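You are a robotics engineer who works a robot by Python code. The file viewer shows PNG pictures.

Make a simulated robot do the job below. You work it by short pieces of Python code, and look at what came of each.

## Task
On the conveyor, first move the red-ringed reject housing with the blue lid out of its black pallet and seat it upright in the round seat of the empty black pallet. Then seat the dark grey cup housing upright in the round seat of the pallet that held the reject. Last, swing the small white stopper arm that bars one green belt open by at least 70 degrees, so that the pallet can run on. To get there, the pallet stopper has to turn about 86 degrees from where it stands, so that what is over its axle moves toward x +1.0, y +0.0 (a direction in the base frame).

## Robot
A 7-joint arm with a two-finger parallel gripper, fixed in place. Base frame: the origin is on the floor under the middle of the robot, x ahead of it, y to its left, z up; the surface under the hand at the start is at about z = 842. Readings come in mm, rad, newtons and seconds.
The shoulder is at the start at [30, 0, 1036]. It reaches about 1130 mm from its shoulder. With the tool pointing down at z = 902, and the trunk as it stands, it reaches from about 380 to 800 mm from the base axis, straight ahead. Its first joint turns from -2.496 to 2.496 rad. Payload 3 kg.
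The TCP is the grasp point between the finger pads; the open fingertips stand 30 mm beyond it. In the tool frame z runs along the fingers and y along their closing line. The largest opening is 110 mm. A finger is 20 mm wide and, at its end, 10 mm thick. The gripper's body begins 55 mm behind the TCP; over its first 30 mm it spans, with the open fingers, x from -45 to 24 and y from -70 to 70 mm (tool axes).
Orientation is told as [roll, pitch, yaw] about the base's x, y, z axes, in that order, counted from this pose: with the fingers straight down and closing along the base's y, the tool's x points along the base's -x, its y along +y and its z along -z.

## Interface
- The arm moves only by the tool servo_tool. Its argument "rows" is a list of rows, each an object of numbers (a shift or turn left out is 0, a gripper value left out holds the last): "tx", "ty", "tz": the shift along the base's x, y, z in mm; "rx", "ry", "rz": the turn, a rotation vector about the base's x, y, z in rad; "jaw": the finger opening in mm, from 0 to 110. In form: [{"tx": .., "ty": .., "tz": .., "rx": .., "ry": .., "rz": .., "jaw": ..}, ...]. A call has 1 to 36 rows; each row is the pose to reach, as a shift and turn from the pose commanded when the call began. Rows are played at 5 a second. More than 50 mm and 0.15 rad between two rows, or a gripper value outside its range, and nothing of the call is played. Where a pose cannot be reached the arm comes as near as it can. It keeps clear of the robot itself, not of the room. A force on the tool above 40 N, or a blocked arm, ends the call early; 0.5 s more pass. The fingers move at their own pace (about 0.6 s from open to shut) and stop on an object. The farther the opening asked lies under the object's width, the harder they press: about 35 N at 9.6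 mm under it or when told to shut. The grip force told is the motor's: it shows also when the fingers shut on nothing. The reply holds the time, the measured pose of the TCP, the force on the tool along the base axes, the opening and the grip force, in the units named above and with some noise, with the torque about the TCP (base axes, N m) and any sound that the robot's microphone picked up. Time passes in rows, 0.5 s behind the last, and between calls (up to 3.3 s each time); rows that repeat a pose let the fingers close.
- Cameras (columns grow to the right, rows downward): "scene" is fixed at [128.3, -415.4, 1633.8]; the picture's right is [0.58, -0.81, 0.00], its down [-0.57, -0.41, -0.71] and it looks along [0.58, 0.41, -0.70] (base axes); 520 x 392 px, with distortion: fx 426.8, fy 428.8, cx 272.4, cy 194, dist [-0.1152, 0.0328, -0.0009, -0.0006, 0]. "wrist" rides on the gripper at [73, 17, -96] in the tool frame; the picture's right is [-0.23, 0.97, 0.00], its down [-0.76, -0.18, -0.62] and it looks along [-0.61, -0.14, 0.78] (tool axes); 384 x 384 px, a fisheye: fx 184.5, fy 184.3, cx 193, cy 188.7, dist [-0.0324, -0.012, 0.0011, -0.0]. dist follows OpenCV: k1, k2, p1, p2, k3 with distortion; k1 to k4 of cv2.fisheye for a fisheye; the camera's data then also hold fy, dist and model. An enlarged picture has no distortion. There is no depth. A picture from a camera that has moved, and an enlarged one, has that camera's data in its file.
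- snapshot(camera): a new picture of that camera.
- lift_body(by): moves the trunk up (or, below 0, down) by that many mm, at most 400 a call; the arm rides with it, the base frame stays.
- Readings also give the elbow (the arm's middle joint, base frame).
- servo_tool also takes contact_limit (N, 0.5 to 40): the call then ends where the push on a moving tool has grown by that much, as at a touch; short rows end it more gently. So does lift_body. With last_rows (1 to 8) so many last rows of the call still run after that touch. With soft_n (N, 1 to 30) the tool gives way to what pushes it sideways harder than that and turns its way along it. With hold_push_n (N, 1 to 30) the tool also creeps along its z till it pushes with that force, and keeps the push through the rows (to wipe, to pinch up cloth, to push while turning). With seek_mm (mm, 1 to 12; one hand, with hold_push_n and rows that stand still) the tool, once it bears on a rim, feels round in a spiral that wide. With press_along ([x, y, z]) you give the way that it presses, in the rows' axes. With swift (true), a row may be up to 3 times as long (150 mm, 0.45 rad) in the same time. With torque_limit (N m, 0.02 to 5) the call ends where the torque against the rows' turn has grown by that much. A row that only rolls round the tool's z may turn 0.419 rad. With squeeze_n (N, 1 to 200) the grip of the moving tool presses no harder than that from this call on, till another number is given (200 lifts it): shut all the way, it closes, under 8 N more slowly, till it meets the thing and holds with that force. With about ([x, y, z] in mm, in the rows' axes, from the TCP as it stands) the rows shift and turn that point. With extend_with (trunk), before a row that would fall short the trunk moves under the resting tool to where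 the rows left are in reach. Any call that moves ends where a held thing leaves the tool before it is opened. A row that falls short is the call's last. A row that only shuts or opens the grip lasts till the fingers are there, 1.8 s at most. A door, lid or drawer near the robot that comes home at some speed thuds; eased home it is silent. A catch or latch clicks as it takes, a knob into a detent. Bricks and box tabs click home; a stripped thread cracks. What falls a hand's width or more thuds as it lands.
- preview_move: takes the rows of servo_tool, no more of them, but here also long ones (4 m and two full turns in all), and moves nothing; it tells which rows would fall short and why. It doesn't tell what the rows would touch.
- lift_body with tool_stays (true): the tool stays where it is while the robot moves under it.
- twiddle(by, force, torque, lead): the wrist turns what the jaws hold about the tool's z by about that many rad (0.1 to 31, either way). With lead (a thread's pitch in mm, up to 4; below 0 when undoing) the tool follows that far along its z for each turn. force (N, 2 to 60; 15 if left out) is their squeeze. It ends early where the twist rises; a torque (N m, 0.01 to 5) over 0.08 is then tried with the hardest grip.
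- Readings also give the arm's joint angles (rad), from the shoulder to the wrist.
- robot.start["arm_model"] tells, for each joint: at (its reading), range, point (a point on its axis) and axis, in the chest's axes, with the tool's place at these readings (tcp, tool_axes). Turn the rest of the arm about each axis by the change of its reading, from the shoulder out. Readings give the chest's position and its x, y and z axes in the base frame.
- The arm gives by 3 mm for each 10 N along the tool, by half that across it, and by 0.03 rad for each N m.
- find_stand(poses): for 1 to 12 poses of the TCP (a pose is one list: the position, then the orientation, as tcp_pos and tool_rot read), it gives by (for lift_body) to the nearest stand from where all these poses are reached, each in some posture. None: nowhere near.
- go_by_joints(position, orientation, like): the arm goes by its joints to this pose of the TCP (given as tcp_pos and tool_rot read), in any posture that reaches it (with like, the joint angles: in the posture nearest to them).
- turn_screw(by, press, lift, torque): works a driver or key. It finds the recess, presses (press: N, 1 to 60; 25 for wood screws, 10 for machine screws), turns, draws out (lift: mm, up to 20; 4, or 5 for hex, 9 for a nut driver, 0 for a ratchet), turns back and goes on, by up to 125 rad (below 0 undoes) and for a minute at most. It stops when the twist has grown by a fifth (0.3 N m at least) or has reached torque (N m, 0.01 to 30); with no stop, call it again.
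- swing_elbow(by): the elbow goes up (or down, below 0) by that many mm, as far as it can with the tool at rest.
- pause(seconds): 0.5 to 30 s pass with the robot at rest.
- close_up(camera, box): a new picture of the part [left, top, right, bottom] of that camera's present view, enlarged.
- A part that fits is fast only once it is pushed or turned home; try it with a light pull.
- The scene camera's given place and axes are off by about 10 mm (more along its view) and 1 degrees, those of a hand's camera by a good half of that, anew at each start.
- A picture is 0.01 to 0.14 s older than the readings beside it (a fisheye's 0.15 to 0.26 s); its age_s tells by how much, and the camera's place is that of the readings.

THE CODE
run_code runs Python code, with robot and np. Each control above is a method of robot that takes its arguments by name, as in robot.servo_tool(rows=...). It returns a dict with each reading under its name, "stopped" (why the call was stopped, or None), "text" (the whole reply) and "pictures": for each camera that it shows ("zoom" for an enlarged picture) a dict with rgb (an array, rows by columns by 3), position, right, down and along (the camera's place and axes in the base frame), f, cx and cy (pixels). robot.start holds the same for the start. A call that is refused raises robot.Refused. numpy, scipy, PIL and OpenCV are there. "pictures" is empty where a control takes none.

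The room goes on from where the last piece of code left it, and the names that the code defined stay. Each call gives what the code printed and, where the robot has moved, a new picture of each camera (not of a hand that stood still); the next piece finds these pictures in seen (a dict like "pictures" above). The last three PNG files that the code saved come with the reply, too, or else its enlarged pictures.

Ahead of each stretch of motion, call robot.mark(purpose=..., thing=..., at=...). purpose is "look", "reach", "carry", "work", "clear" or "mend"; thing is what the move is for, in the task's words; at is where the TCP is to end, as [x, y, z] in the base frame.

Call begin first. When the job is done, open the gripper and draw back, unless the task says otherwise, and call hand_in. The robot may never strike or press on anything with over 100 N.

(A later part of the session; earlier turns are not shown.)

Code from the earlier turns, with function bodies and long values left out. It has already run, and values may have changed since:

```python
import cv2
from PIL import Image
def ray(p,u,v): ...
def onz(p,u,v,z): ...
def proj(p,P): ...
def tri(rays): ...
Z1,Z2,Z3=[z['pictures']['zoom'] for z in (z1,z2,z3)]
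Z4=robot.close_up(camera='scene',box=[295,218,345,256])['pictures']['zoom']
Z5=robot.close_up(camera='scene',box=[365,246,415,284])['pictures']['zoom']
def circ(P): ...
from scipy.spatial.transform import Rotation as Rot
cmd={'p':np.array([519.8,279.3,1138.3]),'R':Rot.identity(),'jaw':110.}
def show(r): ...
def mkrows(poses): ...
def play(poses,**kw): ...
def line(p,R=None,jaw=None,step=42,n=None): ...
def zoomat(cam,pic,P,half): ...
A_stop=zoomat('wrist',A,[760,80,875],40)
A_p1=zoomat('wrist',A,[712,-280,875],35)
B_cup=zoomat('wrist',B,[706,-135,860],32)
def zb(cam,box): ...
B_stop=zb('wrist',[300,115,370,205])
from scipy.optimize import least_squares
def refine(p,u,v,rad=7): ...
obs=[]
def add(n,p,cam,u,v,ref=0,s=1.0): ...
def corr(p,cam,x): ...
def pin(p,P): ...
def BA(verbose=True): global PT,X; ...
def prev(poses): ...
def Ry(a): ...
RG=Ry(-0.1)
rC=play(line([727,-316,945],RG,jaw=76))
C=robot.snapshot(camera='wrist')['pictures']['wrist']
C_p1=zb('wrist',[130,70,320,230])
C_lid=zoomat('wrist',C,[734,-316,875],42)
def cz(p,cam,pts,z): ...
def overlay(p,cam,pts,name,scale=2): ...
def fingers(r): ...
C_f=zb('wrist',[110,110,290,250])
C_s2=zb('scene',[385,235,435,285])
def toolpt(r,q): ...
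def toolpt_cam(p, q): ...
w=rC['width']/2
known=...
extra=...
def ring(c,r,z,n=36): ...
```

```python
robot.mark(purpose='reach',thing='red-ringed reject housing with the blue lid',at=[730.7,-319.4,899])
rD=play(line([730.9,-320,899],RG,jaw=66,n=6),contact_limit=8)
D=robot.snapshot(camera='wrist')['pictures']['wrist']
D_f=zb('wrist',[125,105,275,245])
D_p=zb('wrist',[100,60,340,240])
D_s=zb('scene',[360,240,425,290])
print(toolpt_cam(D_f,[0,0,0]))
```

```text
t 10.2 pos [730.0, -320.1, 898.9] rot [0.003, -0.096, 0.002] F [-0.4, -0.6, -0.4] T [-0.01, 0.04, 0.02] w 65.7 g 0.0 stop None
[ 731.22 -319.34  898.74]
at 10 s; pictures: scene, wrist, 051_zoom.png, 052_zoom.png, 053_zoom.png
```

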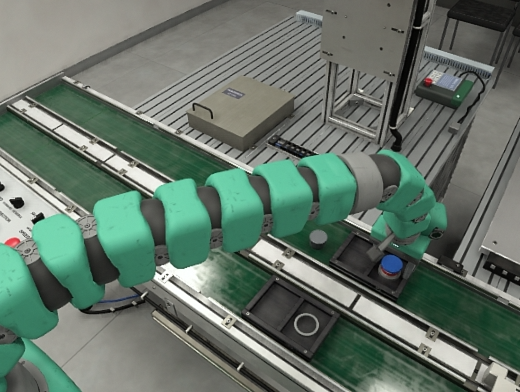

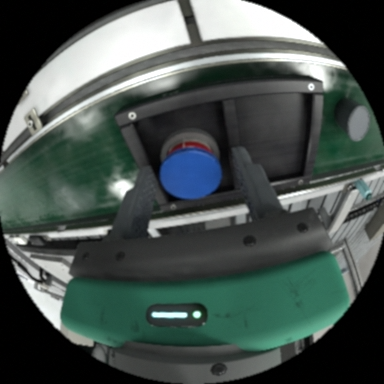

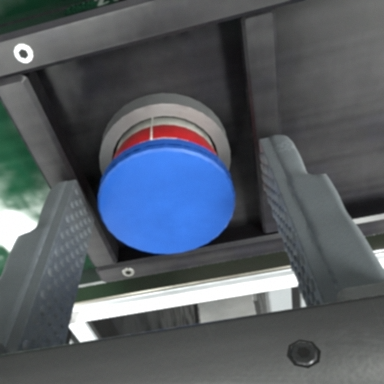

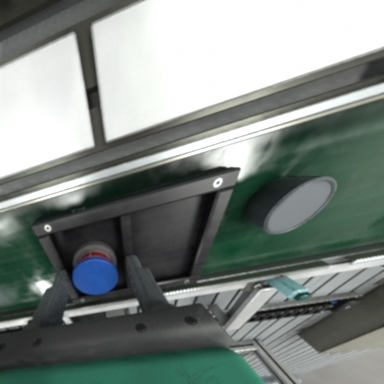

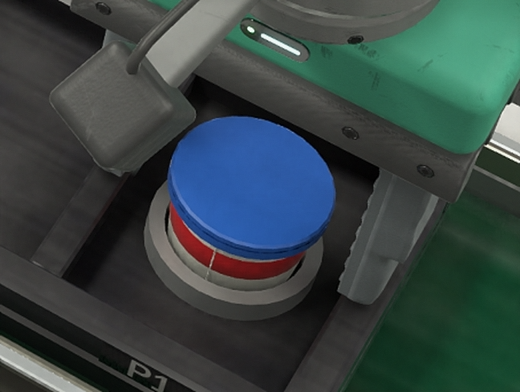

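```python
obs=[o for o in obs if o[0]!='lid']
add('P1c',D_f,'w',23,53,13);add('P1b',D_f,'w',128,271,8);add('P1d',D_p,'w',218,183,8)
w=rD['width']/2
known+=[(D_f,'w',toolpt_cam(D_f,[9,-w,30]),77,180,2),(D_f,'w',toolpt_cam(D_f,[9,w,30]),259,139,2),(D_s,'s',toolpt_cam(D_f,[9,-w,30]),338,290,4)]
BA()
lp=[(97,200),(165,253),(235,197),(165,147),(117,238),(215,238)]
for z in (880,882,884): print('lid',z,cz(D_f,'w',lp,z),cz(C_lid,'w',[(75,232),(176,317),(275,228),(170,140),(104,290),(246,290)],z),cz(D_s,'s',[(168,175),(240,116),(335,195),(262,250),(190,226),(310,143)],z))
print('ring',cz(D_f,'w',[(99,165),(108,130),(135,108),(163,103),(200,112),(222,135),(231,165)],PT['seat2'][2]))
print(toolpt_cam(D_f,[0,0,19]))
```

```text
w [-0.7  -2.05 -1.75] [0.07 0.35 0.44] s [ 11.47  -0.17 -15.12] [ 0.2  -0.17 -0.49] rms 0.902772436945235
P1a [ 784.78 -209.83  862.07] [0.99 0.5  1.14]
P1b [ 784.79 -350.66  862.22] [0.93 0.42 1.13]
P1c [ 681.16 -351.33  862.15] [0.78 0.42 1.14]
P1d [ 680.5  -210.9   861.89] [0.79 0.46 1.11]
P2a [ 563.62 -129.76  862.16] [0.87 0.62 1.14]
P2b [ 564.19 -270.27  862.1 ] [0.83 0.57 1.14]
P2c [ 460.   -270.67  861.93] [0.87 0.66 1.15]
P2d [ 459.02 -130.4   862.22] [0.9  0.77 1.15]
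cup [ 715.65 -140.57  865.63] [1.07 0.56 1.54]
knob [730.44  78.58 906.02] [1.14 0.84 1.51]
led [807.09  55.1  862.49] [2.08 1.   2.39]
seat2 [ 511.67 -239.58  857.01] [0.86 0.64 1.29]
sens [814.28  55.26 870.1 ] [2.09 0.99 2.35]
res 14 seat2 w [-2.37 -0.5 ]
res 38 P1d w [-1.56  2.33]
res 40 P1c w [ 1.36 -2.04]
res 42 P1d w [ 3.73 -1.85]
lid 880 (array([ 735.69, -321.24]), np.float64(23.828426257168935), np.float64(0.16552056152409894)) (array([ 734.37, -319.75]), np.float64(23.551982977501176), np.float64(0.1422000241211501)) (array([ 734.9 , -318.99]), np.float64(24.141594339466184), np.float64(0.6986429741394079))
lid 882 (array([ 734.03, -320.9 ]), np.float64(23.383532107746593), np.float64(0.16243017155718434)) (array([ 733.17, -319.47]), np.float64(23.24554549449521), np.float64(0.14034984371320874)) (array([ 733.31, -319.28]), np.float64(24.0784436910618), np.float64(0.696815433000085))
lid 884 (array([ 732.36, -320.55]), np.float64(22.938637958319877), np.float64(0.15933978159022585)) (array([ 731.97, -319.18]), np.float64(22.93910801150437), np.float64(0.13849966330529848)) (array([ 731.71, -319.57]), np.float64(24.015293042658225), np.float64(0.6949878918607316))
ring (array([ 734.22, -321.19]), np.float64(25.316275803374175), np.float64(0.36384140788610203))
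[ 733.06 -319.3   879.82]
at 10 s; pictures: none, as the robot has not moved
```

```python
p=np.array([731.1,-320.9,899])
rE=play([(p,RG,0)]*2,squeeze_n=15)
print(rE['text'])
E_f=zb('wrist',[125,105,275,245])
E_s=zb('scene',[360,240,425,290])
```

```text
t 12.0 pos [730.4, -321.2, 899.4] rot [0.003, -0.104, 0.004] F [0.1, 0.0, 0.3] T [-0.02, -0.01, 0.02] w 45.3 g 13.8 stop None
time: 12.0
tcp_pos: [730.4, -321.2, 899.4]
tool_rot: [0.003, -0.104, 0.004]
force: [0.1, 0.0, 0.3]
ft_torque: [-0.02, -0.01, 0.02]
width: 45.3
grasp_force: 13.8
joint angles: [0.168, 0.518, 0.192, 0.035, 0.051, 0.454, -0.564]
elbow: [508.9, -202.6, 1215.6]
joints allow a turn about the tool's z of: [3.491, -2.618]
trunk travel left (down, up): [-415.0, 75.0]
chest position: [0.5, -0.8, 1120.1]
chest axes: [[1.0, 0.0, -0.0009], [0.0, 1.0, 0.0001], [0.0009, -0.0001, 1.0]]
at 12 s; pictures: scene, wrist, 056_zoom.png, 057_zoom.png
```

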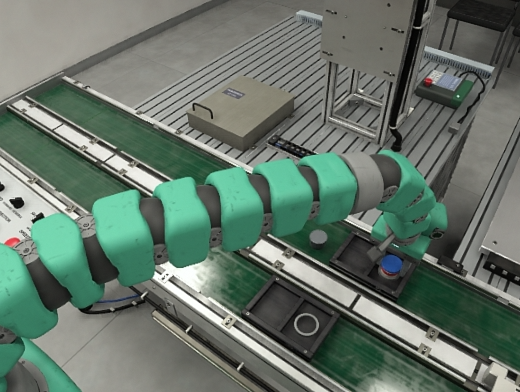

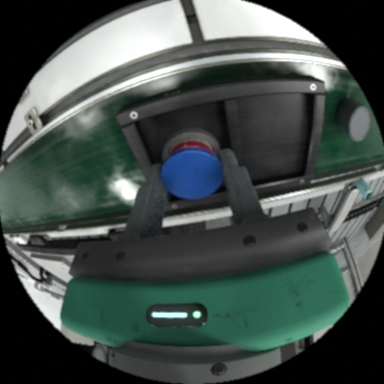

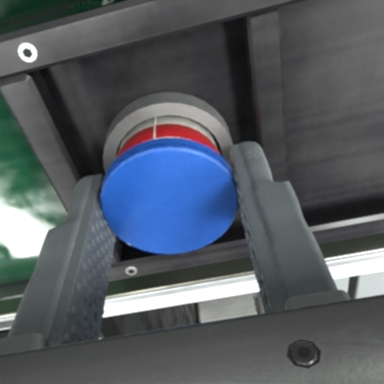

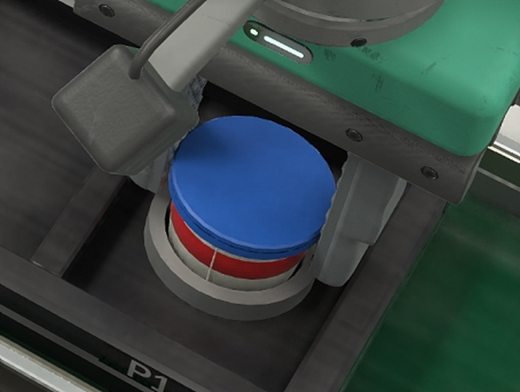

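```python
from scipy.interpolate import BSpline
def curve(ctrl,n,R=None,jaw=None):
    ctrl=np.array([cmd['p']]+[np.array(c,float) for c in ctrl]);k=min(2,len(ctrl)-1)
    kn=np.r_[[0]*k,np.linspace(0,1,len(ctrl)-k+1),[1]*k]
    P=BSpline(kn,ctrl,k)(np.linspace(0,1,600));L=np.r_[0,np.cumsum(np.linalg.norm(np.diff(P,axis=0),axis=1))]
    R=cmd['R'] if R is None else R;rv=(R*cmd['R'].inv()).as_rotvec();out=[]
    for i in range(1,n+1):
        t=i/n;s=3*t*t-2*t**3
        out.append((np.array([np.interp(s*L[-1],L,P[:,j]) for j in range(3)]),Rot.from_rotvec(rv*s)*cmd['R'],jaw))
    return out
robot.mark(purpose='carry',thing='red-ringed reject housing with the blue lid',at=[510,-240.5,899])
ps=curve([[731.1,-320.9,912],[731.1,-320.9,952],[620,-280,958],[510,-240.5,952],[510,-240.5,918]],18)
rF=play(ps)
F_f=zb('wrist',[125,105,275,245])
F_p=zb('wrist',[110,70,330,220])
F_s=zb('scene',[275,290,345,345])
```

```text
t 16.1 pos [509.9, -240.0, 918.7] rot [0.0, -0.098, 0.002] F [0.0, 0.2, -0.3] T [0.01, 0.02, 0.02] w 45.3 g 13.3 stop None
at 16 s; pictures: scene, wrist, 060_zoom.png, 061_zoom.png, 062_zoom.png
```

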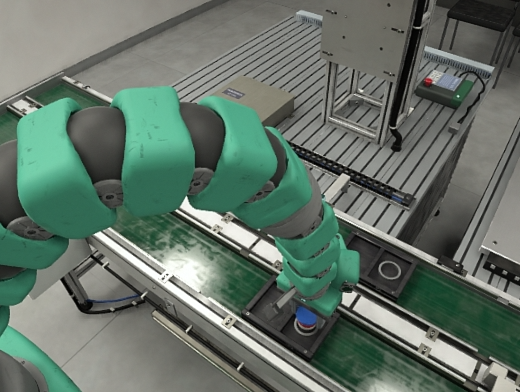

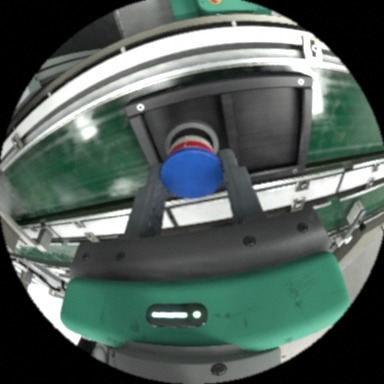

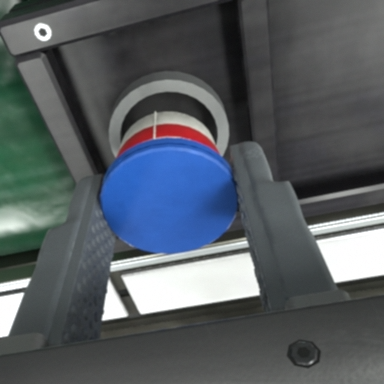

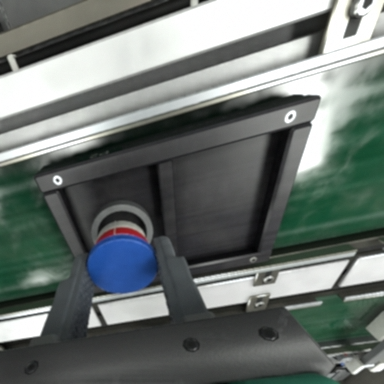

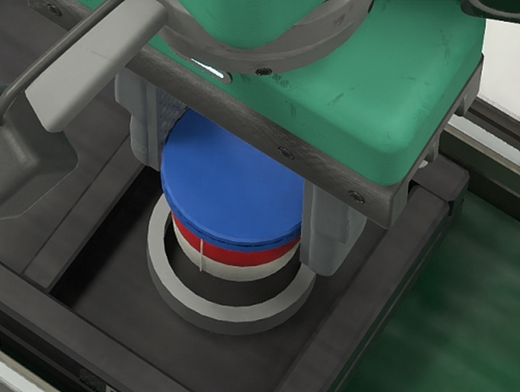

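```python
from scipy.ndimage import map_coordinates,gaussian_filter
def edgefit(p,cam,c,r,z,a0,a1,sign,win=2.2,chan=None,fixr=None):
    q=corr(p,cam,X);im=p['rgb'].astype(float);g=gaussian_filter(im.mean(2) if chan is None else chan(im),0.8)
    c=np.array(c[:2],float)
    for it in range(2):
        pts=[]
        for t in np.radians(np.linspace(a0,a1,60)):
            rr=np.linspace(r-win,r+win,89);P=np.c_[c[0]+rr*np.cos(t),c[1]+rr*np.sin(t),np.full(89,z)]
            uv=proj(q,P);s=map_coordinates(g,[uv[:,1],uv[:,0]],order=1);d=gaussian_filter(np.gradient(s),3)*sign
            pts.append(P[np.argmax(d),:2])
        pts=np.array(pts)
        s=least_squares(lambda x:np.linalg.norm(pts-x[:2],axis=1)-(fixr or x[2]),np.r_[c,r],loss='soft_l1',f_scale=0.15)
        c=s.x[:2];r=fixr or s.x[2]
    return c,round(float(r),2),round(float(np.median(np.abs(s.fun))),2)
zr=857.0
for nm,p,c in (('E',E_f,[734,-321]),('F',F_f,[512,-240])):
    t=toolpt_cam(p,[0,0,19]);print(nm,'tool',t, 'bottom',toolpt_cam(p,[3,0,49]))
    for r,sg in((25,-1),(20.1,1)):
        f=edgefit(p,'w',c,r,zr,105,255,sg);print(f,f[0]-t[:2])
print('scene ring2',edgefit(F_s,'s',[512,-240],25,zr,110,300,-1),edgefit(Z2,'s',[512,-240],25,zr,0,360,-1),edgefit(Z2,'s',[512,-240],20,zr,0,360,1))
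print('scene ring1',edgefit(E_s,'s',[733,-320],25,zr,100,280,-1))
S1=zb('scene',[360,245,420,295]);print('scene ring1 empty',edgefit(S1,'s',[733,-320],25,zr,0,360,-1),edgefit(S1,'s',[733,-320],20,zr,0,360,1))
for zb_ in (867,869,871): print('bottom',zb_,edgefit(F_f,'w',[512,-240],18.3,zb_,120,240,-1),edgefit(F_s,'s',[512,-240],18.3,zb_,140,270,-1))
```

```text
E tool [ 732.2  -320.62  880.43] bottom [ 732.29 -320.59  850.27]
(array([ 734.32, -320.73]), 25.85, 0.09) [ 2.12 -0.11]
(array([ 733.71, -320.92]), 20.66, 0.05) [ 1.51 -0.3 ]
F tool [ 511.94 -240.11  899.1 ] bottom [ 511.87 -240.07  868.94]
(array([ 513.53, -239.77]), 25.29, 0.06) [1.59 0.33]
(array([ 513.21, -239.84]), 20.22, 0.04) [1.27 0.27]
scene ring2 (array([ 512.01, -239.36]), 24.94, 0.06) (array([ 512.34, -239.12]), 25.15, 0.07) (array([ 512.31, -239.19]), 20.46, 0.04)
scene ring1 (array([ 735.66, -319.78]), 26.53, 0.26)
scene ring1 empty (array([ 734.13, -319.71]), 25.17, 0.05) (array([ 734.11, -319.71]), 20.54, 0.05)
bottom 867 (array([ 515.01, -240.98]), 19.31, 0.05) (array([ 513.18, -239.34]), 18.66, 0.01)
bottom 869 (array([ 513.71, -240.74]), 19.03, 0.05) (array([ 512.18, -239.84]), 18.6, 0.05)
bottom 871 (array([ 512.43, -240.49]), 18.75, 0.04) (array([ 511.18, -240.33]), 18.56, 0.01)
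at 16 s; pictures: 064_zoom.png
```

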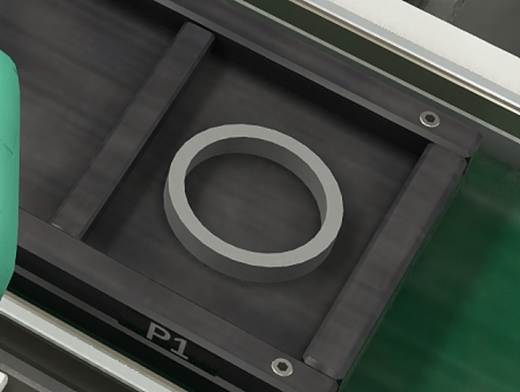

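```python
ps=[(np.array([509.9,-240.1,z]),RG,None) for z in (914,910,906,903,901,899.5,898.5,897.5,896.8)]
rG=play(ps,contact_limit=4)
print(rG['text'])
G_f=zb('wrist',[125,105,275,245])
G_s=zb('scene',[275,290,345,345])
```

```text
t 18.6 pos [510.3, -239.2, 898.4] rot [0.0, -0.098, 0.002] F [0.1, -0.1, 1.6] T [-0.02, 0.01, -0.01] w 45.3 g 13.1 stop stopped in row 9: the force on the tool changed by as much as was asked; the commanded pose now lies on the row's line, as far along as the tool got
time: 18.6
tcp_pos: [510.3, -239.2, 898.4]
tool_rot: [0.0, -0.098, 0.002]
force: [0.1, -0.1, 1.6]
ft_torque: [-0.02, 0.01, -0.01]
width: 45.3
grasp_force: 13.1
joint angles: [0.382, 0.283, 0.148, 0.454, -0.361, 0.133, -0.288]
elbow: [389.3, -216.6, 1353.5]
joints allow a turn about the tool's z of: [4.014, -2.967]
trunk travel left (down, up): [-415.0, 75.0]
chest position: [0.1, -0.7, 1120.2]
chest axes: [[1.0, 0.0001, -0.0005], [-0.0001, 1.0, 0.0], [0.0005, 0.0, 1.0]]
stopped in row 9: the force on the tool changed by as much as was asked; the commanded pose now lies on the row's line, as far along as the tool got
at 19 s; pictures: scene, wrist, 066_zoom.png, 067_zoom.png
```

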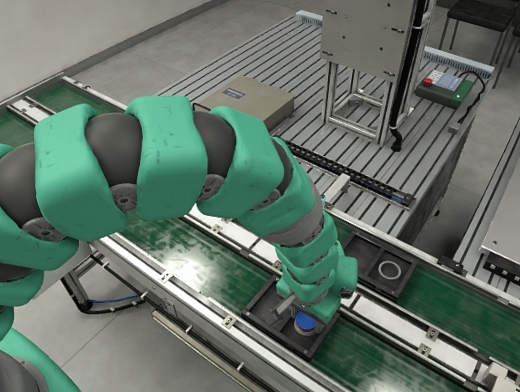

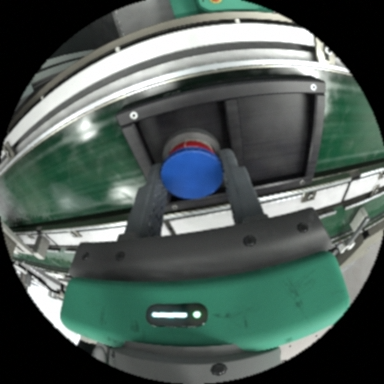

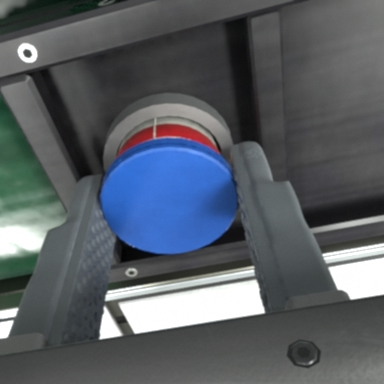

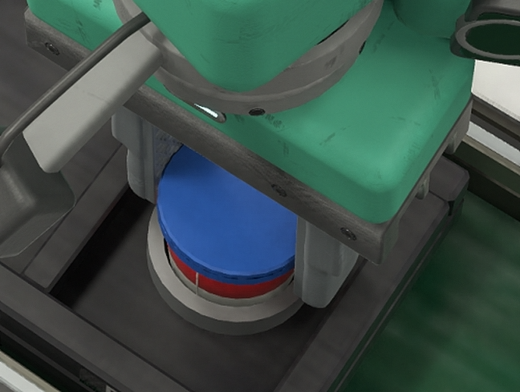

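```python
cmd['p']=np.array([509.9,-240.1,898.1]);cmd['R']=RG
robot.mark(purpose='clear',thing='red-ringed reject housing with the blue lid',at=[509.9,-240.1,898.1])
play([(cmd['p'].copy(),RG,64)])
robot.mark(purpose='reach',thing='dark grey cup housing',at=[713.8,-140.6,884])
ps=curve([[509.9,-240.1,912],[509.9,-240.1,948],[610,-190,952],[713.8,-140.6,948],[713.8,-140.6,912]],17)
rH=play(ps)
H_f=zb('wrist',[125,95,275,245])
H_s=zb('scene',[290,212,350,258])
H_s2=zb('scene',[275,290,345,345])
```

```text
t 19.1 pos [508.4, -238.7, 899.3] rot [0.0, -0.098, 0.002] F [0.5, 0.4, -0.6] T [-0.01, 0.0, 0.0] w 64.2 g 0.0 stop None
t 23.0 pos [713.1, -138.7, 912.1] rot [0.0, -0.098, 0.002] F [0.8, 0.4, 0.3] T [0.0, 0.0, 0.03] w 64.2 g 0.2 stop None
at 23 s; pictures: scene, wrist, 071_zoom.png, 072_zoom.png, 073_zoom.png
```

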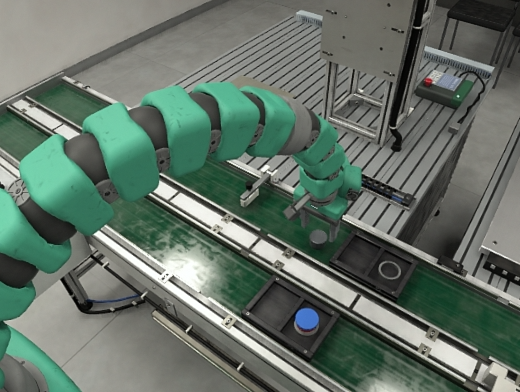

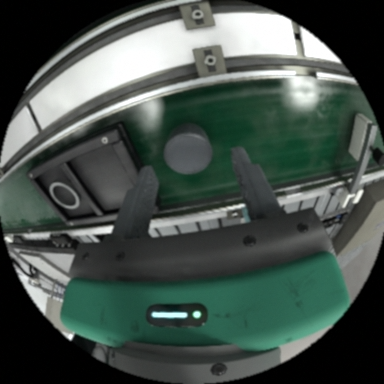

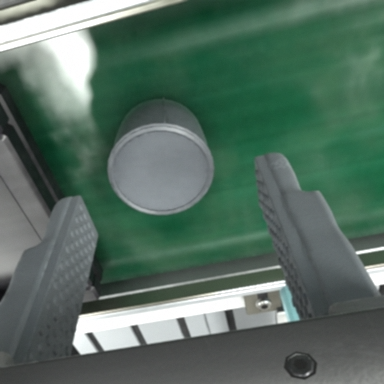

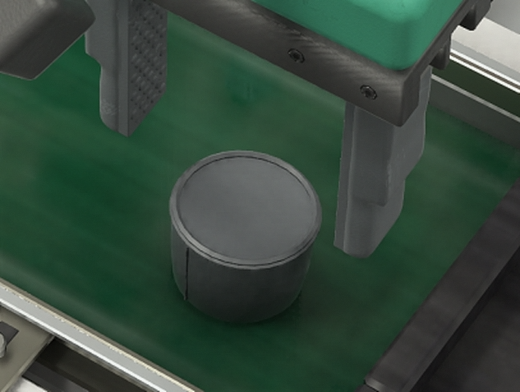

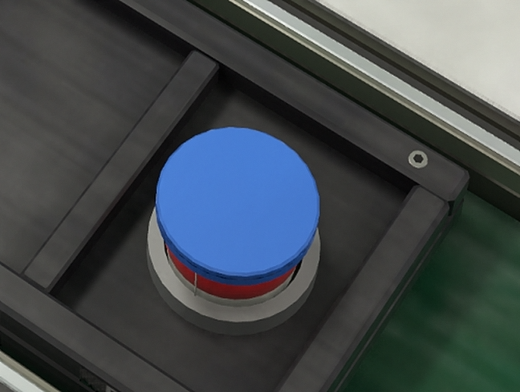

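```python
print(toolpt_cam(H_f,[0,0,0]),toolpt_cam(H_f,[0,0,18.5]))
red=lambda im:im[...,0]
for z in (863,865,867):
    print(z,edgefit(H_f,'w',[716,-140.6],21.3,z,-95,95,-1,win=3,chan=red),edgefit(B_cup,'w',[716,-140.6],21.3,z,-85,105,-1,win=3,chan=red),edgefit(H_s,'s',[716,-140.6],21.3,z,-65,115,-1,win=3,chan=red))
H_stop=zb('wrist',[325,105,384,215])
```

```text
[ 713.26 -139.66  912.93] [ 715.06 -139.66  894.52]
863 (array([ 717.63, -143.33]), 21.73, 0.08) (array([ 716.9 , -140.23]), 21.52, 0.06) (array([ 718.11, -139.31]), 21.04, 0.12)
865 (array([ 716.34, -143.05]), 21.42, 0.06) (array([ 715.91, -140.36]), 21.35, 0.06) (array([ 716.57, -140.06]), 20.99, 0.14)
867 (array([ 715.06, -142.75]), 21.11, 0.07) (array([ 714.92, -140.5 ]), 21.19, 0.07) (array([ 715.09, -140.79]), 20.92, 0.13)
at 23 s; pictures: 075_zoom.png
```

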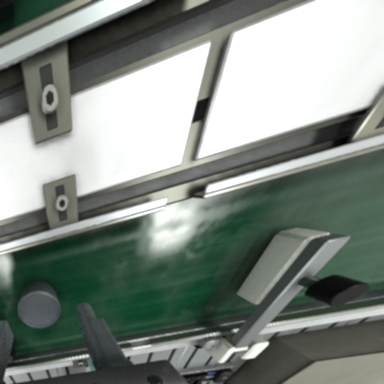

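```python
p=np.array([713.8,-142.0,884.3])
rI=play(line(p,RG,n=4))
rJ=play([(p,RG,0)],squeeze_n=15)
J_f=zb('wrist',[125,105,275,245])
J_s=zb('scene',[290,212,350,258])
print(toolpt_cam(J_f,[0,0,18.5]))
```

```text
t 24.0 pos [715.1, -140.7, 884.3] rot [0.0, -0.096, 0.002] F [0.5, -0.6, -0.5] T [0.01, 0.0, 0.0] w 64.2 g 0.0 stop None
t 26.1 pos [714.9, -140.9, 884.2] rot [-0.001, -0.102, 0.001] F [-0.6, -0.4, 2.0] T [0.04, -0.06, -0.04] w 40.1 g 13.2 stop None
[ 715.2  -141.42  866.01]
at 26 s; pictures: scene, wrist, 078_zoom.png, 079_zoom.png
```

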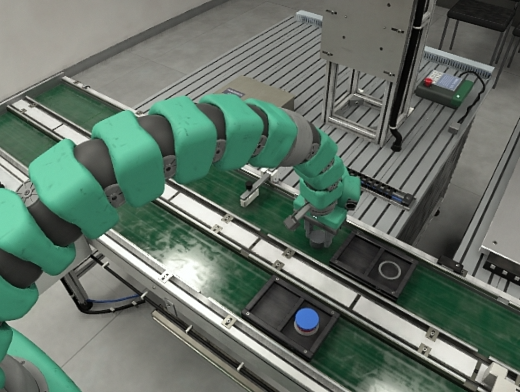

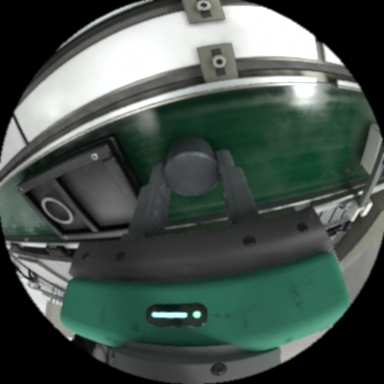

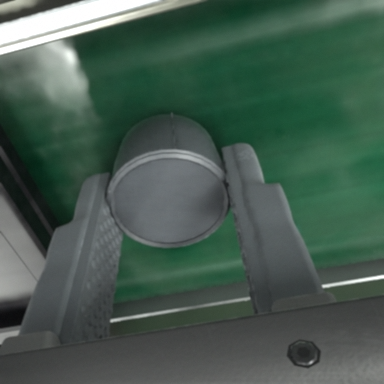

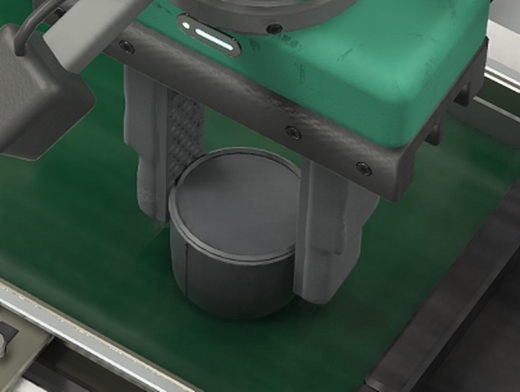

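```python
robot.mark(purpose='carry',thing='dark grey cup housing',at=[731.8,-321,896])
ps=curve([[713.8,-142,900],[713.8,-142,942],[723,-231,948],[731.8,-321.3,942],[731.8,-321.3,915]],16)
rK=play(ps)
K_f=zb('wrist',[125,105,275,245])
K_s=zb('scene',[360,240,425,290])
t=toolpt_cam(K_f,[0,0,18.5]);print(t)
for r,sg in((25,-1),(20.1,1)):
    f=edgefit(K_f,'w',[734,-321],r,zr,105,255,sg);print(f,f[0]-t[:2])
for zb_ in (867,869,871): print('bottom',zb_,edgefit(K_f,'w',[734,-321],18.5,zb_,120,240,-1),edgefit(K_s,'s',[734,-320],18.5,zb_,130,250,-1))
for z in (895,897,899): print('top',z,edgefit(K_f,'w',[734,-321],21.2,z,-70,70,-1),edgefit(K_s,'s',[734,-320],21,z,-40,70,-1))
```

```text
t 29.8 pos [731.6, -320.5, 915.1] rot [0.0, -0.102, 0.001] F [-0.2, 0.6, 0.1] T [0.0, 0.01, 0.02] w 40.1 g 13.0 stop None
[ 733.87 -319.28  897.04]
(array([ 733.59, -318.75]), 25.69, 0.1) [-0.29  0.53]
(array([ 732.87, -319.  ]), 20.2, 0.03) [-1.01  0.29]
bottom 867 (array([ 736.65, -320.39]), 19.19, 0.06) (array([ 733.52, -320.08]), 15.5, 0.21)
bottom 869 (array([ 735.36, -320.13]), 18.93, 0.06) (array([ 735.23, -320.05]), 18.16, 0.07)
bottom 871 (array([ 734.05, -319.87]), 18.65, 0.05) (array([ 733.68, -320.33]), 18.14, 0.1)
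top 895 (array([ 733.46, -320.45]), 22.32, 0.41) (array([ 732.39, -321.4 ]), 23.68, 0.39)
top 897 (array([ 736.75, -320.26]), 20.57, 0.13) (array([ 737.41, -319.41]), 19.55, 0.07)
top 899 (array([ 735.01, -320.01]), 20.24, 0.15) (array([ 735.75, -319.71]), 19.51, 0.06)
at 30 s; pictures: scene, wrist, 082_zoom.png, 083_zoom.png
```

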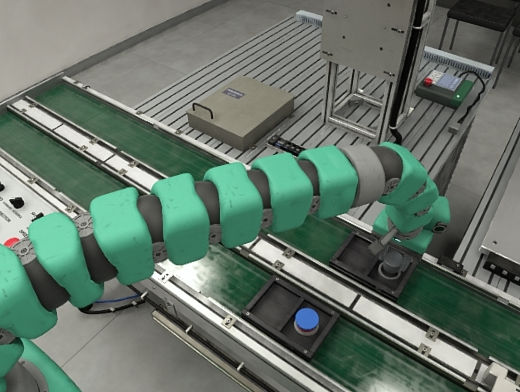

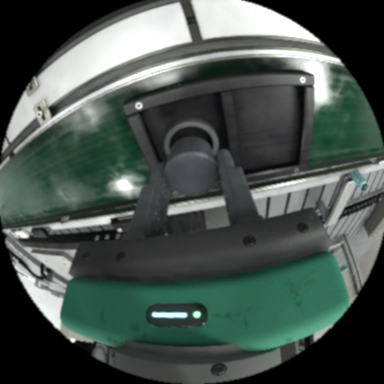

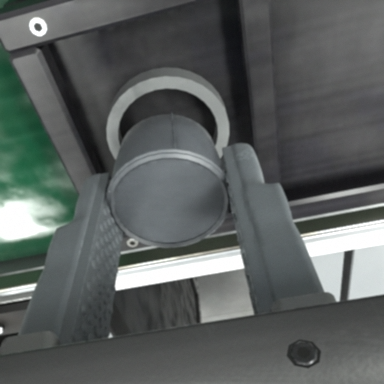

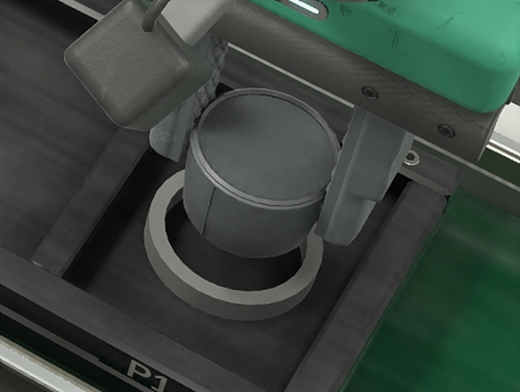

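```python
ps=[(np.array([730.3,-320.8,z]),RG,None) for z in (911,907,903.5,900.5,898.5,897,896,895,894,893)]
rL=play(ps,contact_limit=4)
L_f=zb('wrist',[125,105,275,245])
L_s=zb('scene',[360,240,425,290])
print(toolpt_cam(L_f,[0,0,0]))
```

```text
t 32.3 pos [729.3, -321.3, 896.1] rot [0.0, -0.102, 0.001] F [0.2, -0.3, 1.8] T [0.0, -0.02, 0.02] w 40.1 g 12.5 stop stopped in row 10: the force on the tool changed by as much as was asked; the commanded pose now lies on the row's line, as far along as the tool got
[ 730.49 -321.5   896.54]
at 32 s; pictures: scene, wrist, 086_zoom.png, 087_zoom.png
```

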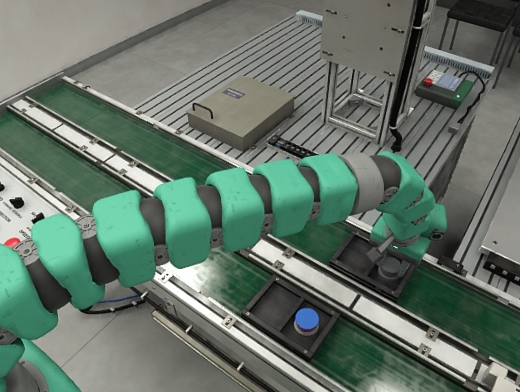

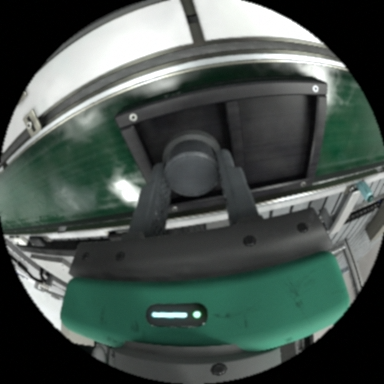

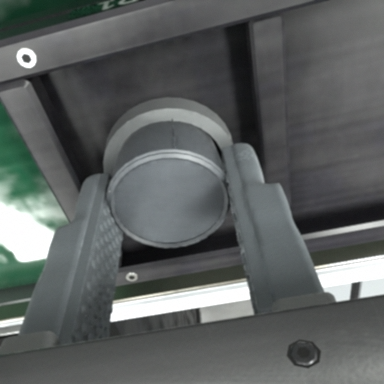

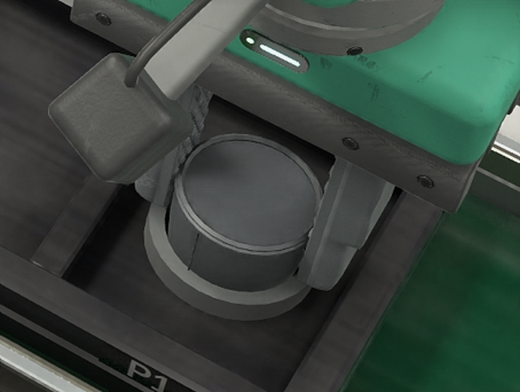

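```python
def T(*a): 
    P,e=tri([ray(corr(p,c,X),u,v) for p,c,u,v in a]);return P,np.round(e,1)
print('tip -y',T((Z3,'s',165,264),(A_stop,'w',144,99),(B_stop,'w',140,132)))
print('tip +y',T((Z3,'s',141,251),(A_stop,'w',177,95),(B_stop,'w',163,130)))
print('hub',T((Z3,'s',318,103),(A_stop,'w',186,299),(B_stop,'w',93,272)))
print('knob',T((Z3,'s',194,170),(A_stop,'w',179,192),(B_stop,'w',168,188)))
def crop(p,box,s,name): Image.fromarray(p['rgb'].astype(np.uint8)).crop(box).resize(((box[2]-box[0])*s,(box[3]-box[1])*s),Image.BICUBIC).save(name)
crop(Z3,(120,40,400,330),3,'o1.png');crop(A_stop,(100,50,260,345),3,'o2.png');crop(B_stop,(30,105,200,305),4,'o3.png')
```

```text
tip -y (array([700.36,  71.9 , 878.14]), array([0.7, 0.3, 0.4]))
tip +y (array([701.69,  85.65, 878.06]), array([1. , 0.2, 0.9]))
hub (array([819.02,  79.09, 879.64]), array([0.3, 0.2, 0.2]))
knob (array([730.5 ,  78.61, 905.98]), array([0.4, 0.2, 0.3]))
at 32 s; pictures: o1.png, o2.png, o3.png
```

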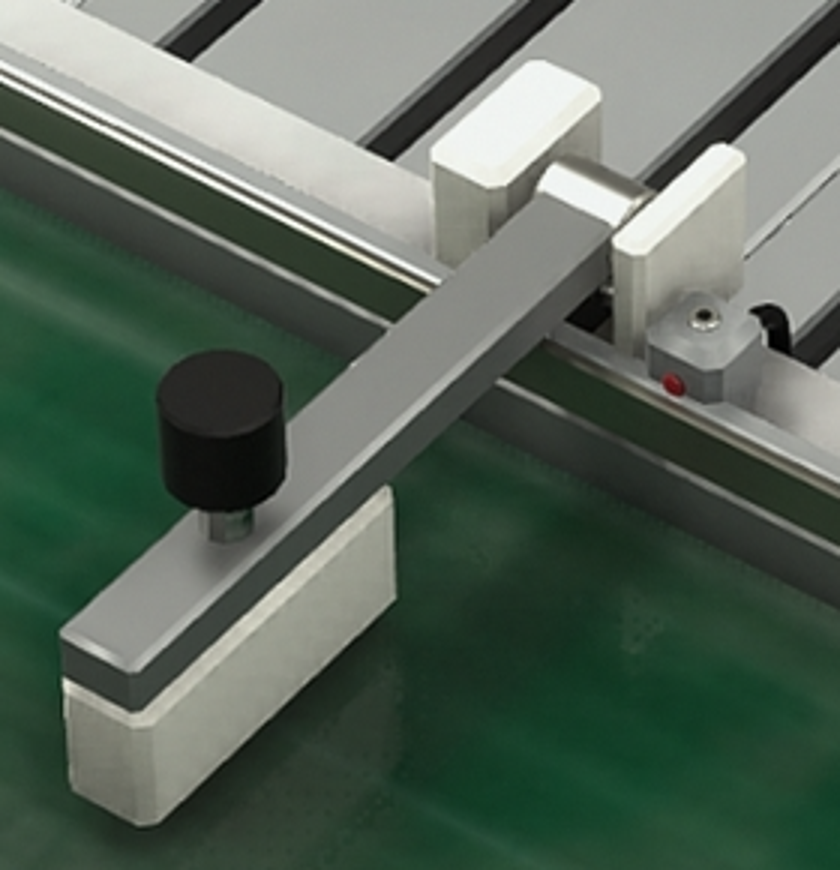

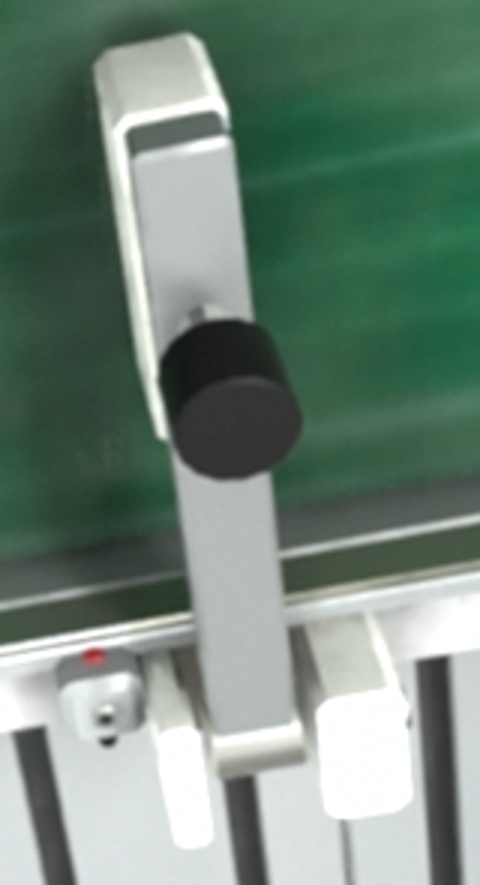

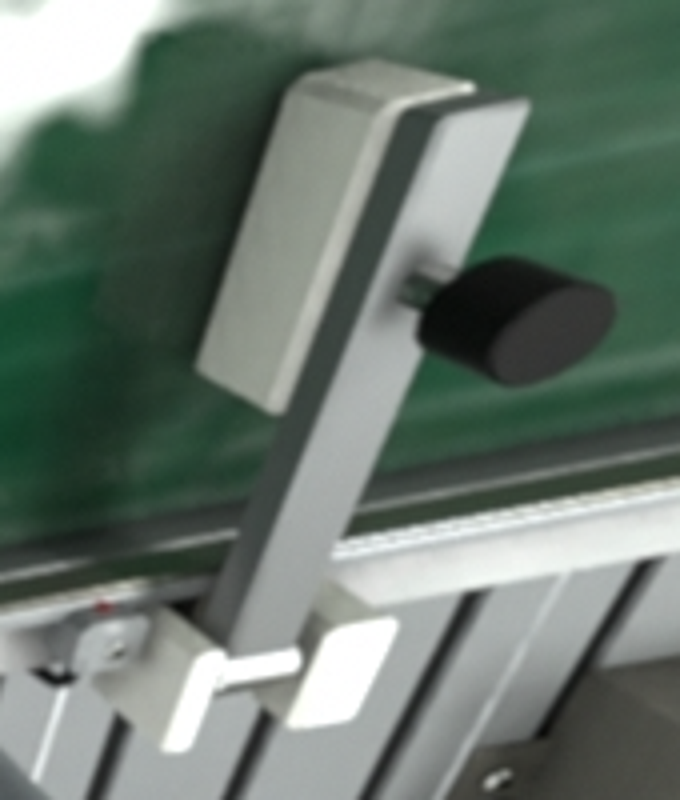

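```python
print('cheeks',T((Z3,'s',120+516/3,40+123/3),(A_stop,'w',100+364/3,50+753/3),(B_stop,'w',30+342/4,105+673/4)),T((Z3,'s',120+680/3,40+199/3),(A_stop,'w',100+186/3,50+786/3),(B_stop,'w',30+192/4,105+700/4)))
print('tower foot',onz(corr(robot.start['pictures']['scene'],'s',X),328,122,830))
cmd['p']=np.array([730.3,-320.8,895.5]);cmd['R']=RG
KN=np.array([730.5,78.6,897.]);AX=np.array([820.5,78.6,874.])
def tz(a): return Ry(a).apply([0,0,-1.])
a0,a1=-0.7,-0.17
def arcpose(th,TH=np.radians(86)):
    a=a0+(a1-a0)*th/TH
    return (AX+Ry(th).apply(KN-AX)-17*tz(a),Ry(a),None)
pre=KN-50*tz(a0)
ps=curve([[730.3,-320.8,910],[730.3,-320.8,955],[700,-120,970],KN-88*tz(a0),pre],20,Ry(a0))
ps=[(p,R,58 if i<6 else 44) for i,(p,R,_) in enumerate(ps)]
txt=robot.preview_move(rows=mkrows(ps+[arcpose(t) for t in np.radians(np.linspace(0,90,10))]))['text'];print(txt)
if txt.startswith('every'):
    robot.mark(purpose='clear',thing='dark grey cup housing',at=[730.3,-320.8,896])
    play([(cmd['p'].copy(),RG,58)])
    robot.mark(purpose='reach',thing='small white stopper arm (its knob)',at=[float(v) for v in arcpose(0)[0]])
    rM=play(ps);print(cmd['p'])
    M_f=zb('wrist',[115,85,285,255])
    M_s=zb('scene',[220,155,300,220])
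    M_s2=zb('scene',[360,240,425,290])
```

```text
cheeks (array([822.11,  95.89, 882.3 ]), array([0.6, 0.2, 0.4])) (array([822.65,  66.07, 882.27]), array([0.5, 0.2, 0.3]))
tower foot [1177.4   102.96  830.  ]
would fall short: row 30 (row 30: the arm can't take that pose from this posture; short by 5.0 mm and 0.017 rad; no clear posture reaches the last pose from here; it does with the tool turned by [0.175, -0.192, 0.035] rad about the base axes; with extend_with the robot looks for a place from which the rows are in reach)
at 32 s; pictures: scene, wrist
```

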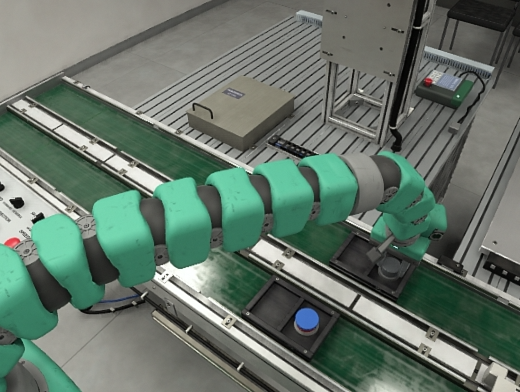

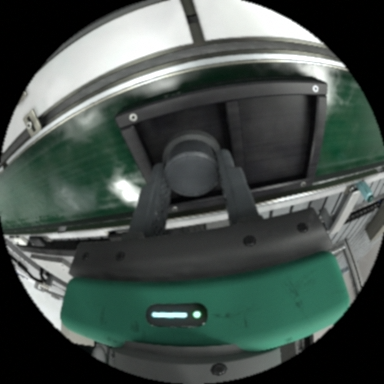

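```python
a1=-0.27;AX=np.array([822,78.6,874.])
txt=robot.preview_move(rows=mkrows(ps+[arcpose(t) for t in np.radians(np.linspace(0,90,10))]))['text'];print(txt)
if txt.startswith('every'):
    robot.mark(purpose='clear',thing='dark grey cup housing',at=[730.3,-320.8,896])
    play([(cmd['p'].copy(),RG,58)])
    robot.mark(purpose='reach',thing='small white stopper arm (its knob)',at=[float(v) for v in arcpose(0)[0]])
    rM=play(ps);print(cmd['p'])
    M_f=zb('wrist',[115,85,285,255])
    M_s=zb('scene',[220,155,300,220])
    M_s2=zb('scene',[360,240,425,290])
```

```text
every row is in reach
t 32.9 pos [728.5, -320.2, 897.3] rot [-0.001, -0.1, 0.003] F [0.1, 2.0, 1.6] T [-0.01, 0.02, 0.01] w 57.6 g 0.1 stop None
t 37.4 pos [698.4, 79.3, 934.9] rot [0.001, -0.696, -0.003] F [-0.1, -0.6, -0.5] T [-0.02, -0.01, -0.02] w 42.9 g 0.0 stop None
[698.29  78.6  935.24]
at 37 s; pictures: scene, wrist, 094_zoom.png, 095_zoom.png, 096_zoom.png
```

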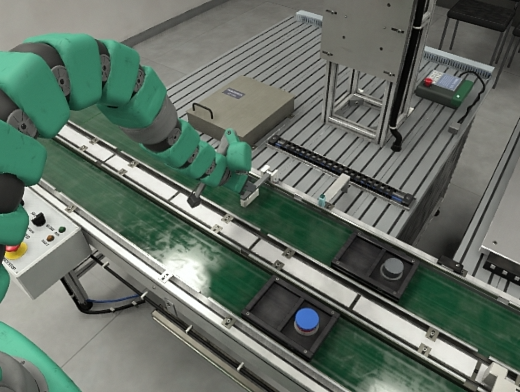

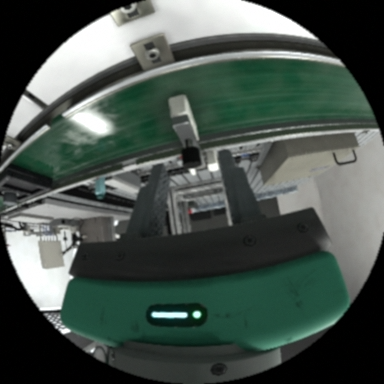

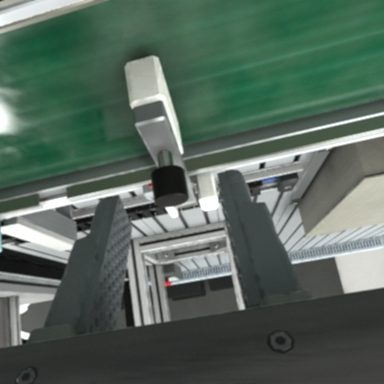

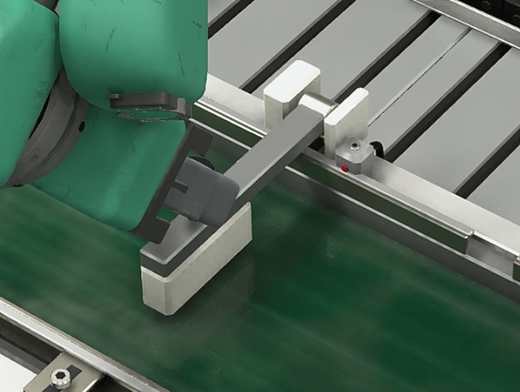

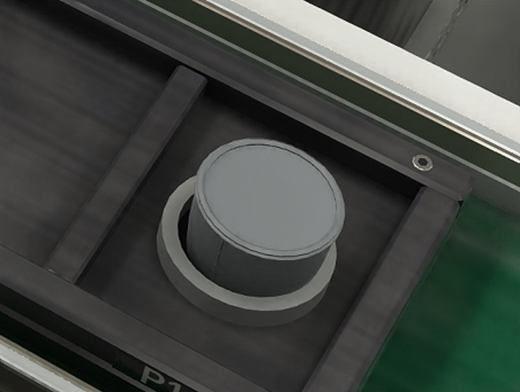

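```python
print('ring1',edgefit(M_s2,'s',[734,-323],25,zr,110,280,-1,win=1.6))
print('screw P1b',onz(corr(M_s2,'s',X),*refine(M_s2,422,163,13),862.2),PT['P1b'])
for z in (876,878,880): print(z,edgefit(M_s2,'s',[735,-324],21.2,z,-60,100,-1,win=3))
c=edgefit(M_s2,'s',[735,-324],21.2,878,-60,100,-1,win=3)[0]
overlay(M_s2,'s',ring(c,21.1,878)+ring(c,18.8,857),'o1.png')
M_k=zb('wrist',[155,90,225,180])
overlay(M_k,'w',ring(KN,9,906,16)+ring(KN,9,888,16)+[[700.5,71.6,878],[700.5,85.6,878],[700.5,71.6,870],[700.5,85.6,870]],'o2.png')
```

```text
ring1 (array([ 734.54, -323.54]), 25.2, 0.05)
screw P1b [ 785.15 -354.49  862.2 ] [ 784.79 -350.66  862.22]
876 (array([ 736.42, -325.16]), 21.14, 0.06)
878 (array([ 734.82, -325.43]), 21.1, 0.06)
880 (array([ 733.22, -325.7 ]), 21.06, 0.06)
at 37 s; pictures: o1.png, o2.png
```

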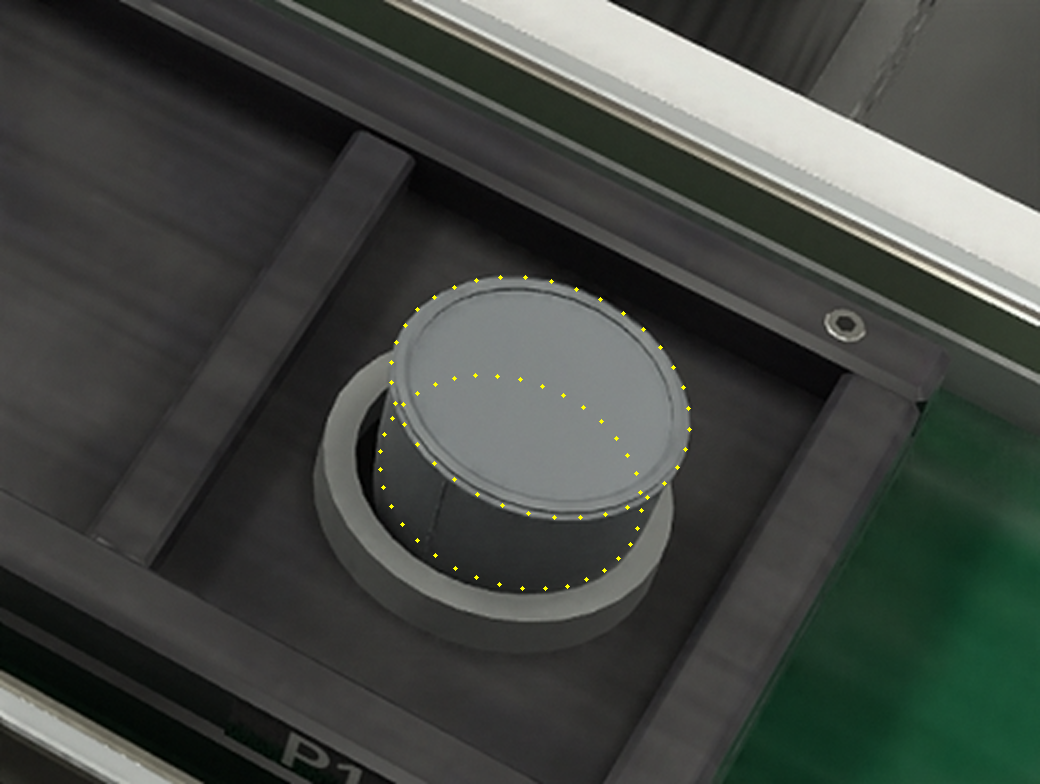

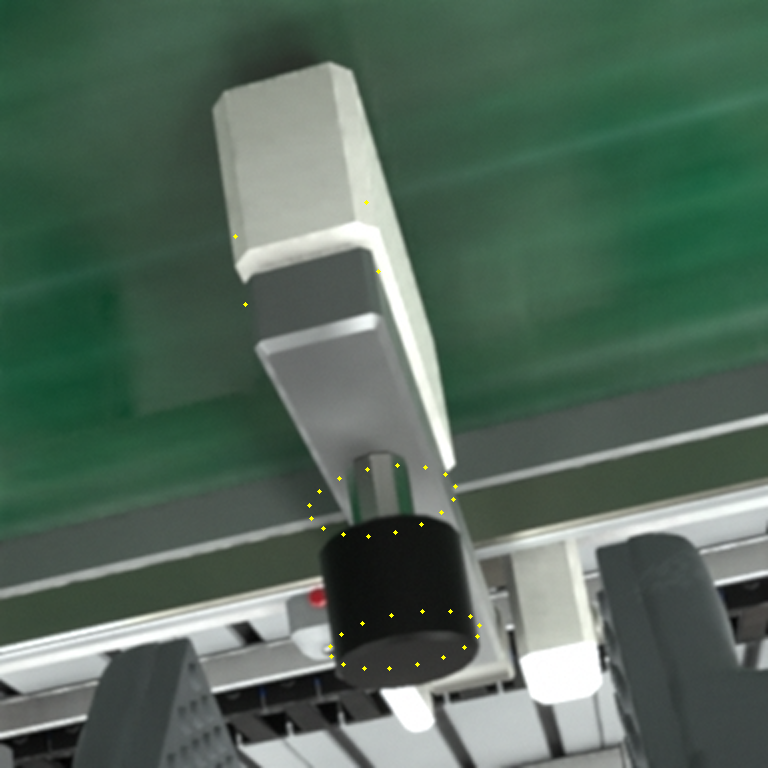

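```python
Xold=X.copy()
for p,c,u,v in ((Z3,'s',165,264),(A_stop,'w',145,100),(B_stop,'w',140,133),(M_k,'w',256/2,347/2)): add('tipm',p,c,u,v,s=2.5)
for p,c,u,v in ((Z3,'s',140,251),(A_stop,'w',177,95),(B_stop,'w',163,130),(M_k,'w',380/2,313/2)): add('tipp',p,c,u,v,s=2.5)
add('knob',M_k,'w',405/2,659/2,s=2);add('led',M_k,'w',317/2,597/2,s=2)
for p,c,u,v in ((Z3,'s',120+516/3,40+123/3),(A_stop,'w',100+364/3,50+753/3),(B_stop,'w',30+342/4,105+673/4),(M_k,'w',561/2,674/2)): add('cheek',p,c,u,v,s=3)
def fk(x,P):
    # fingertip length and half width are free within a few mm
    def rr(e):
        out=[]
        for p,c,Q,u,v,s in known:
            out.append((pin(corr(p,c,x),Q+e*tz(-0.1))-[u,v])/(1.5*s))
        return np.r_[np.concatenate(out),e/2.0]
    r0,r1=rr(0.),rr(1.);d=r1-r0
    return r0-d*(d@r0)/(d@d)
extra[0]=fk
BA()
print(toolpt_cam(M_k,[0,0,0]))
```

```text
w [-0.71 -0.95 -5.05] [0.02 0.34 0.51] s [ 12.8   -1.18 -18.71] [ 0.28 -0.28 -0.33] rms 0.8491606504257418
P1a [ 783.71 -209.65  865.33] [1.05 0.61 1.21]
P1b [ 783.36 -350.52  865.47] [0.93 0.56 1.2 ]
P1c [ 679.77 -351.08  865.38] [0.75 0.55 1.21]
P1d [ 679.31 -210.65  865.19] [0.81 0.57 1.16]
P2a [ 562.71 -129.32  865.43] [0.93 0.68 1.2 ]
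P2b [ 563.06 -269.96  865.33] [0.86 0.65 1.22]
P2c [ 458.91 -270.26  865.11] [0.9  0.7  1.26]
P2d [ 458.06 -129.84  865.5 ] [0.94 0.8  1.22]
cheek [821.06  95.76 886.19] [1.48 0.79 1.12]
cup [ 714.56 -140.37  869.23] [1.11 0.65 1.48]
knob [729.52  78.52 909.69] [1.02 0.59 0.88]
led [805.42  54.9  867.3 ] [1.3  0.67 1.06]
seat2 [ 510.54 -239.2   860.26] [0.89 0.7  1.4 ]
sens [813.06  55.3  874.37] [1.97 1.05 2.03]
tipm [699.76  71.87 883.22] [1.05 0.6  0.88]
tipp [700.09  85.24 882.86] [1.09 0.59 0.87]
res 14 seat2 w [-2.17 -0.28]
res 37 P1c w [-0.68  2.03]
res 38 P1d w [-1.55  2.53]
res 42 P1d w [ 3.74 -1.62]
[698.72  79.98 936.79]
at 37 s; pictures: none, as the robot has not moved
```

```python
KN=np.array([729.5,78.5,901.3]);AX=np.array([821,78.5,878.2])
p,R,_=arcpose(0)
rN=play(line(p,R,jaw=36,n=4))
rO=play([(p,R,0)],squeeze_n=12)
O_f=zb('wrist',[135,90,255,220])
O_s=zb('scene',[220,155,300,220])
```

```text
t 38.7 pos [717.5, 79.9, 915.4] rot [-0.003, -0.704, 0.001] F [-0.7, -0.8, -0.4] T [0.03, -0.02, -0.02] w 35.6 g 0.0 stop None
t 40.6 pos [718.0, 78.4, 913.9] rot [0.001, -0.702, -0.003] F [-0.1, -5.2, 0.1] T [-0.14, 0.09, -0.06] w 17.6 g 10.2 stop None
at 41 s; pictures: scene, wrist, 101_zoom.png, 102_zoom.png
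```

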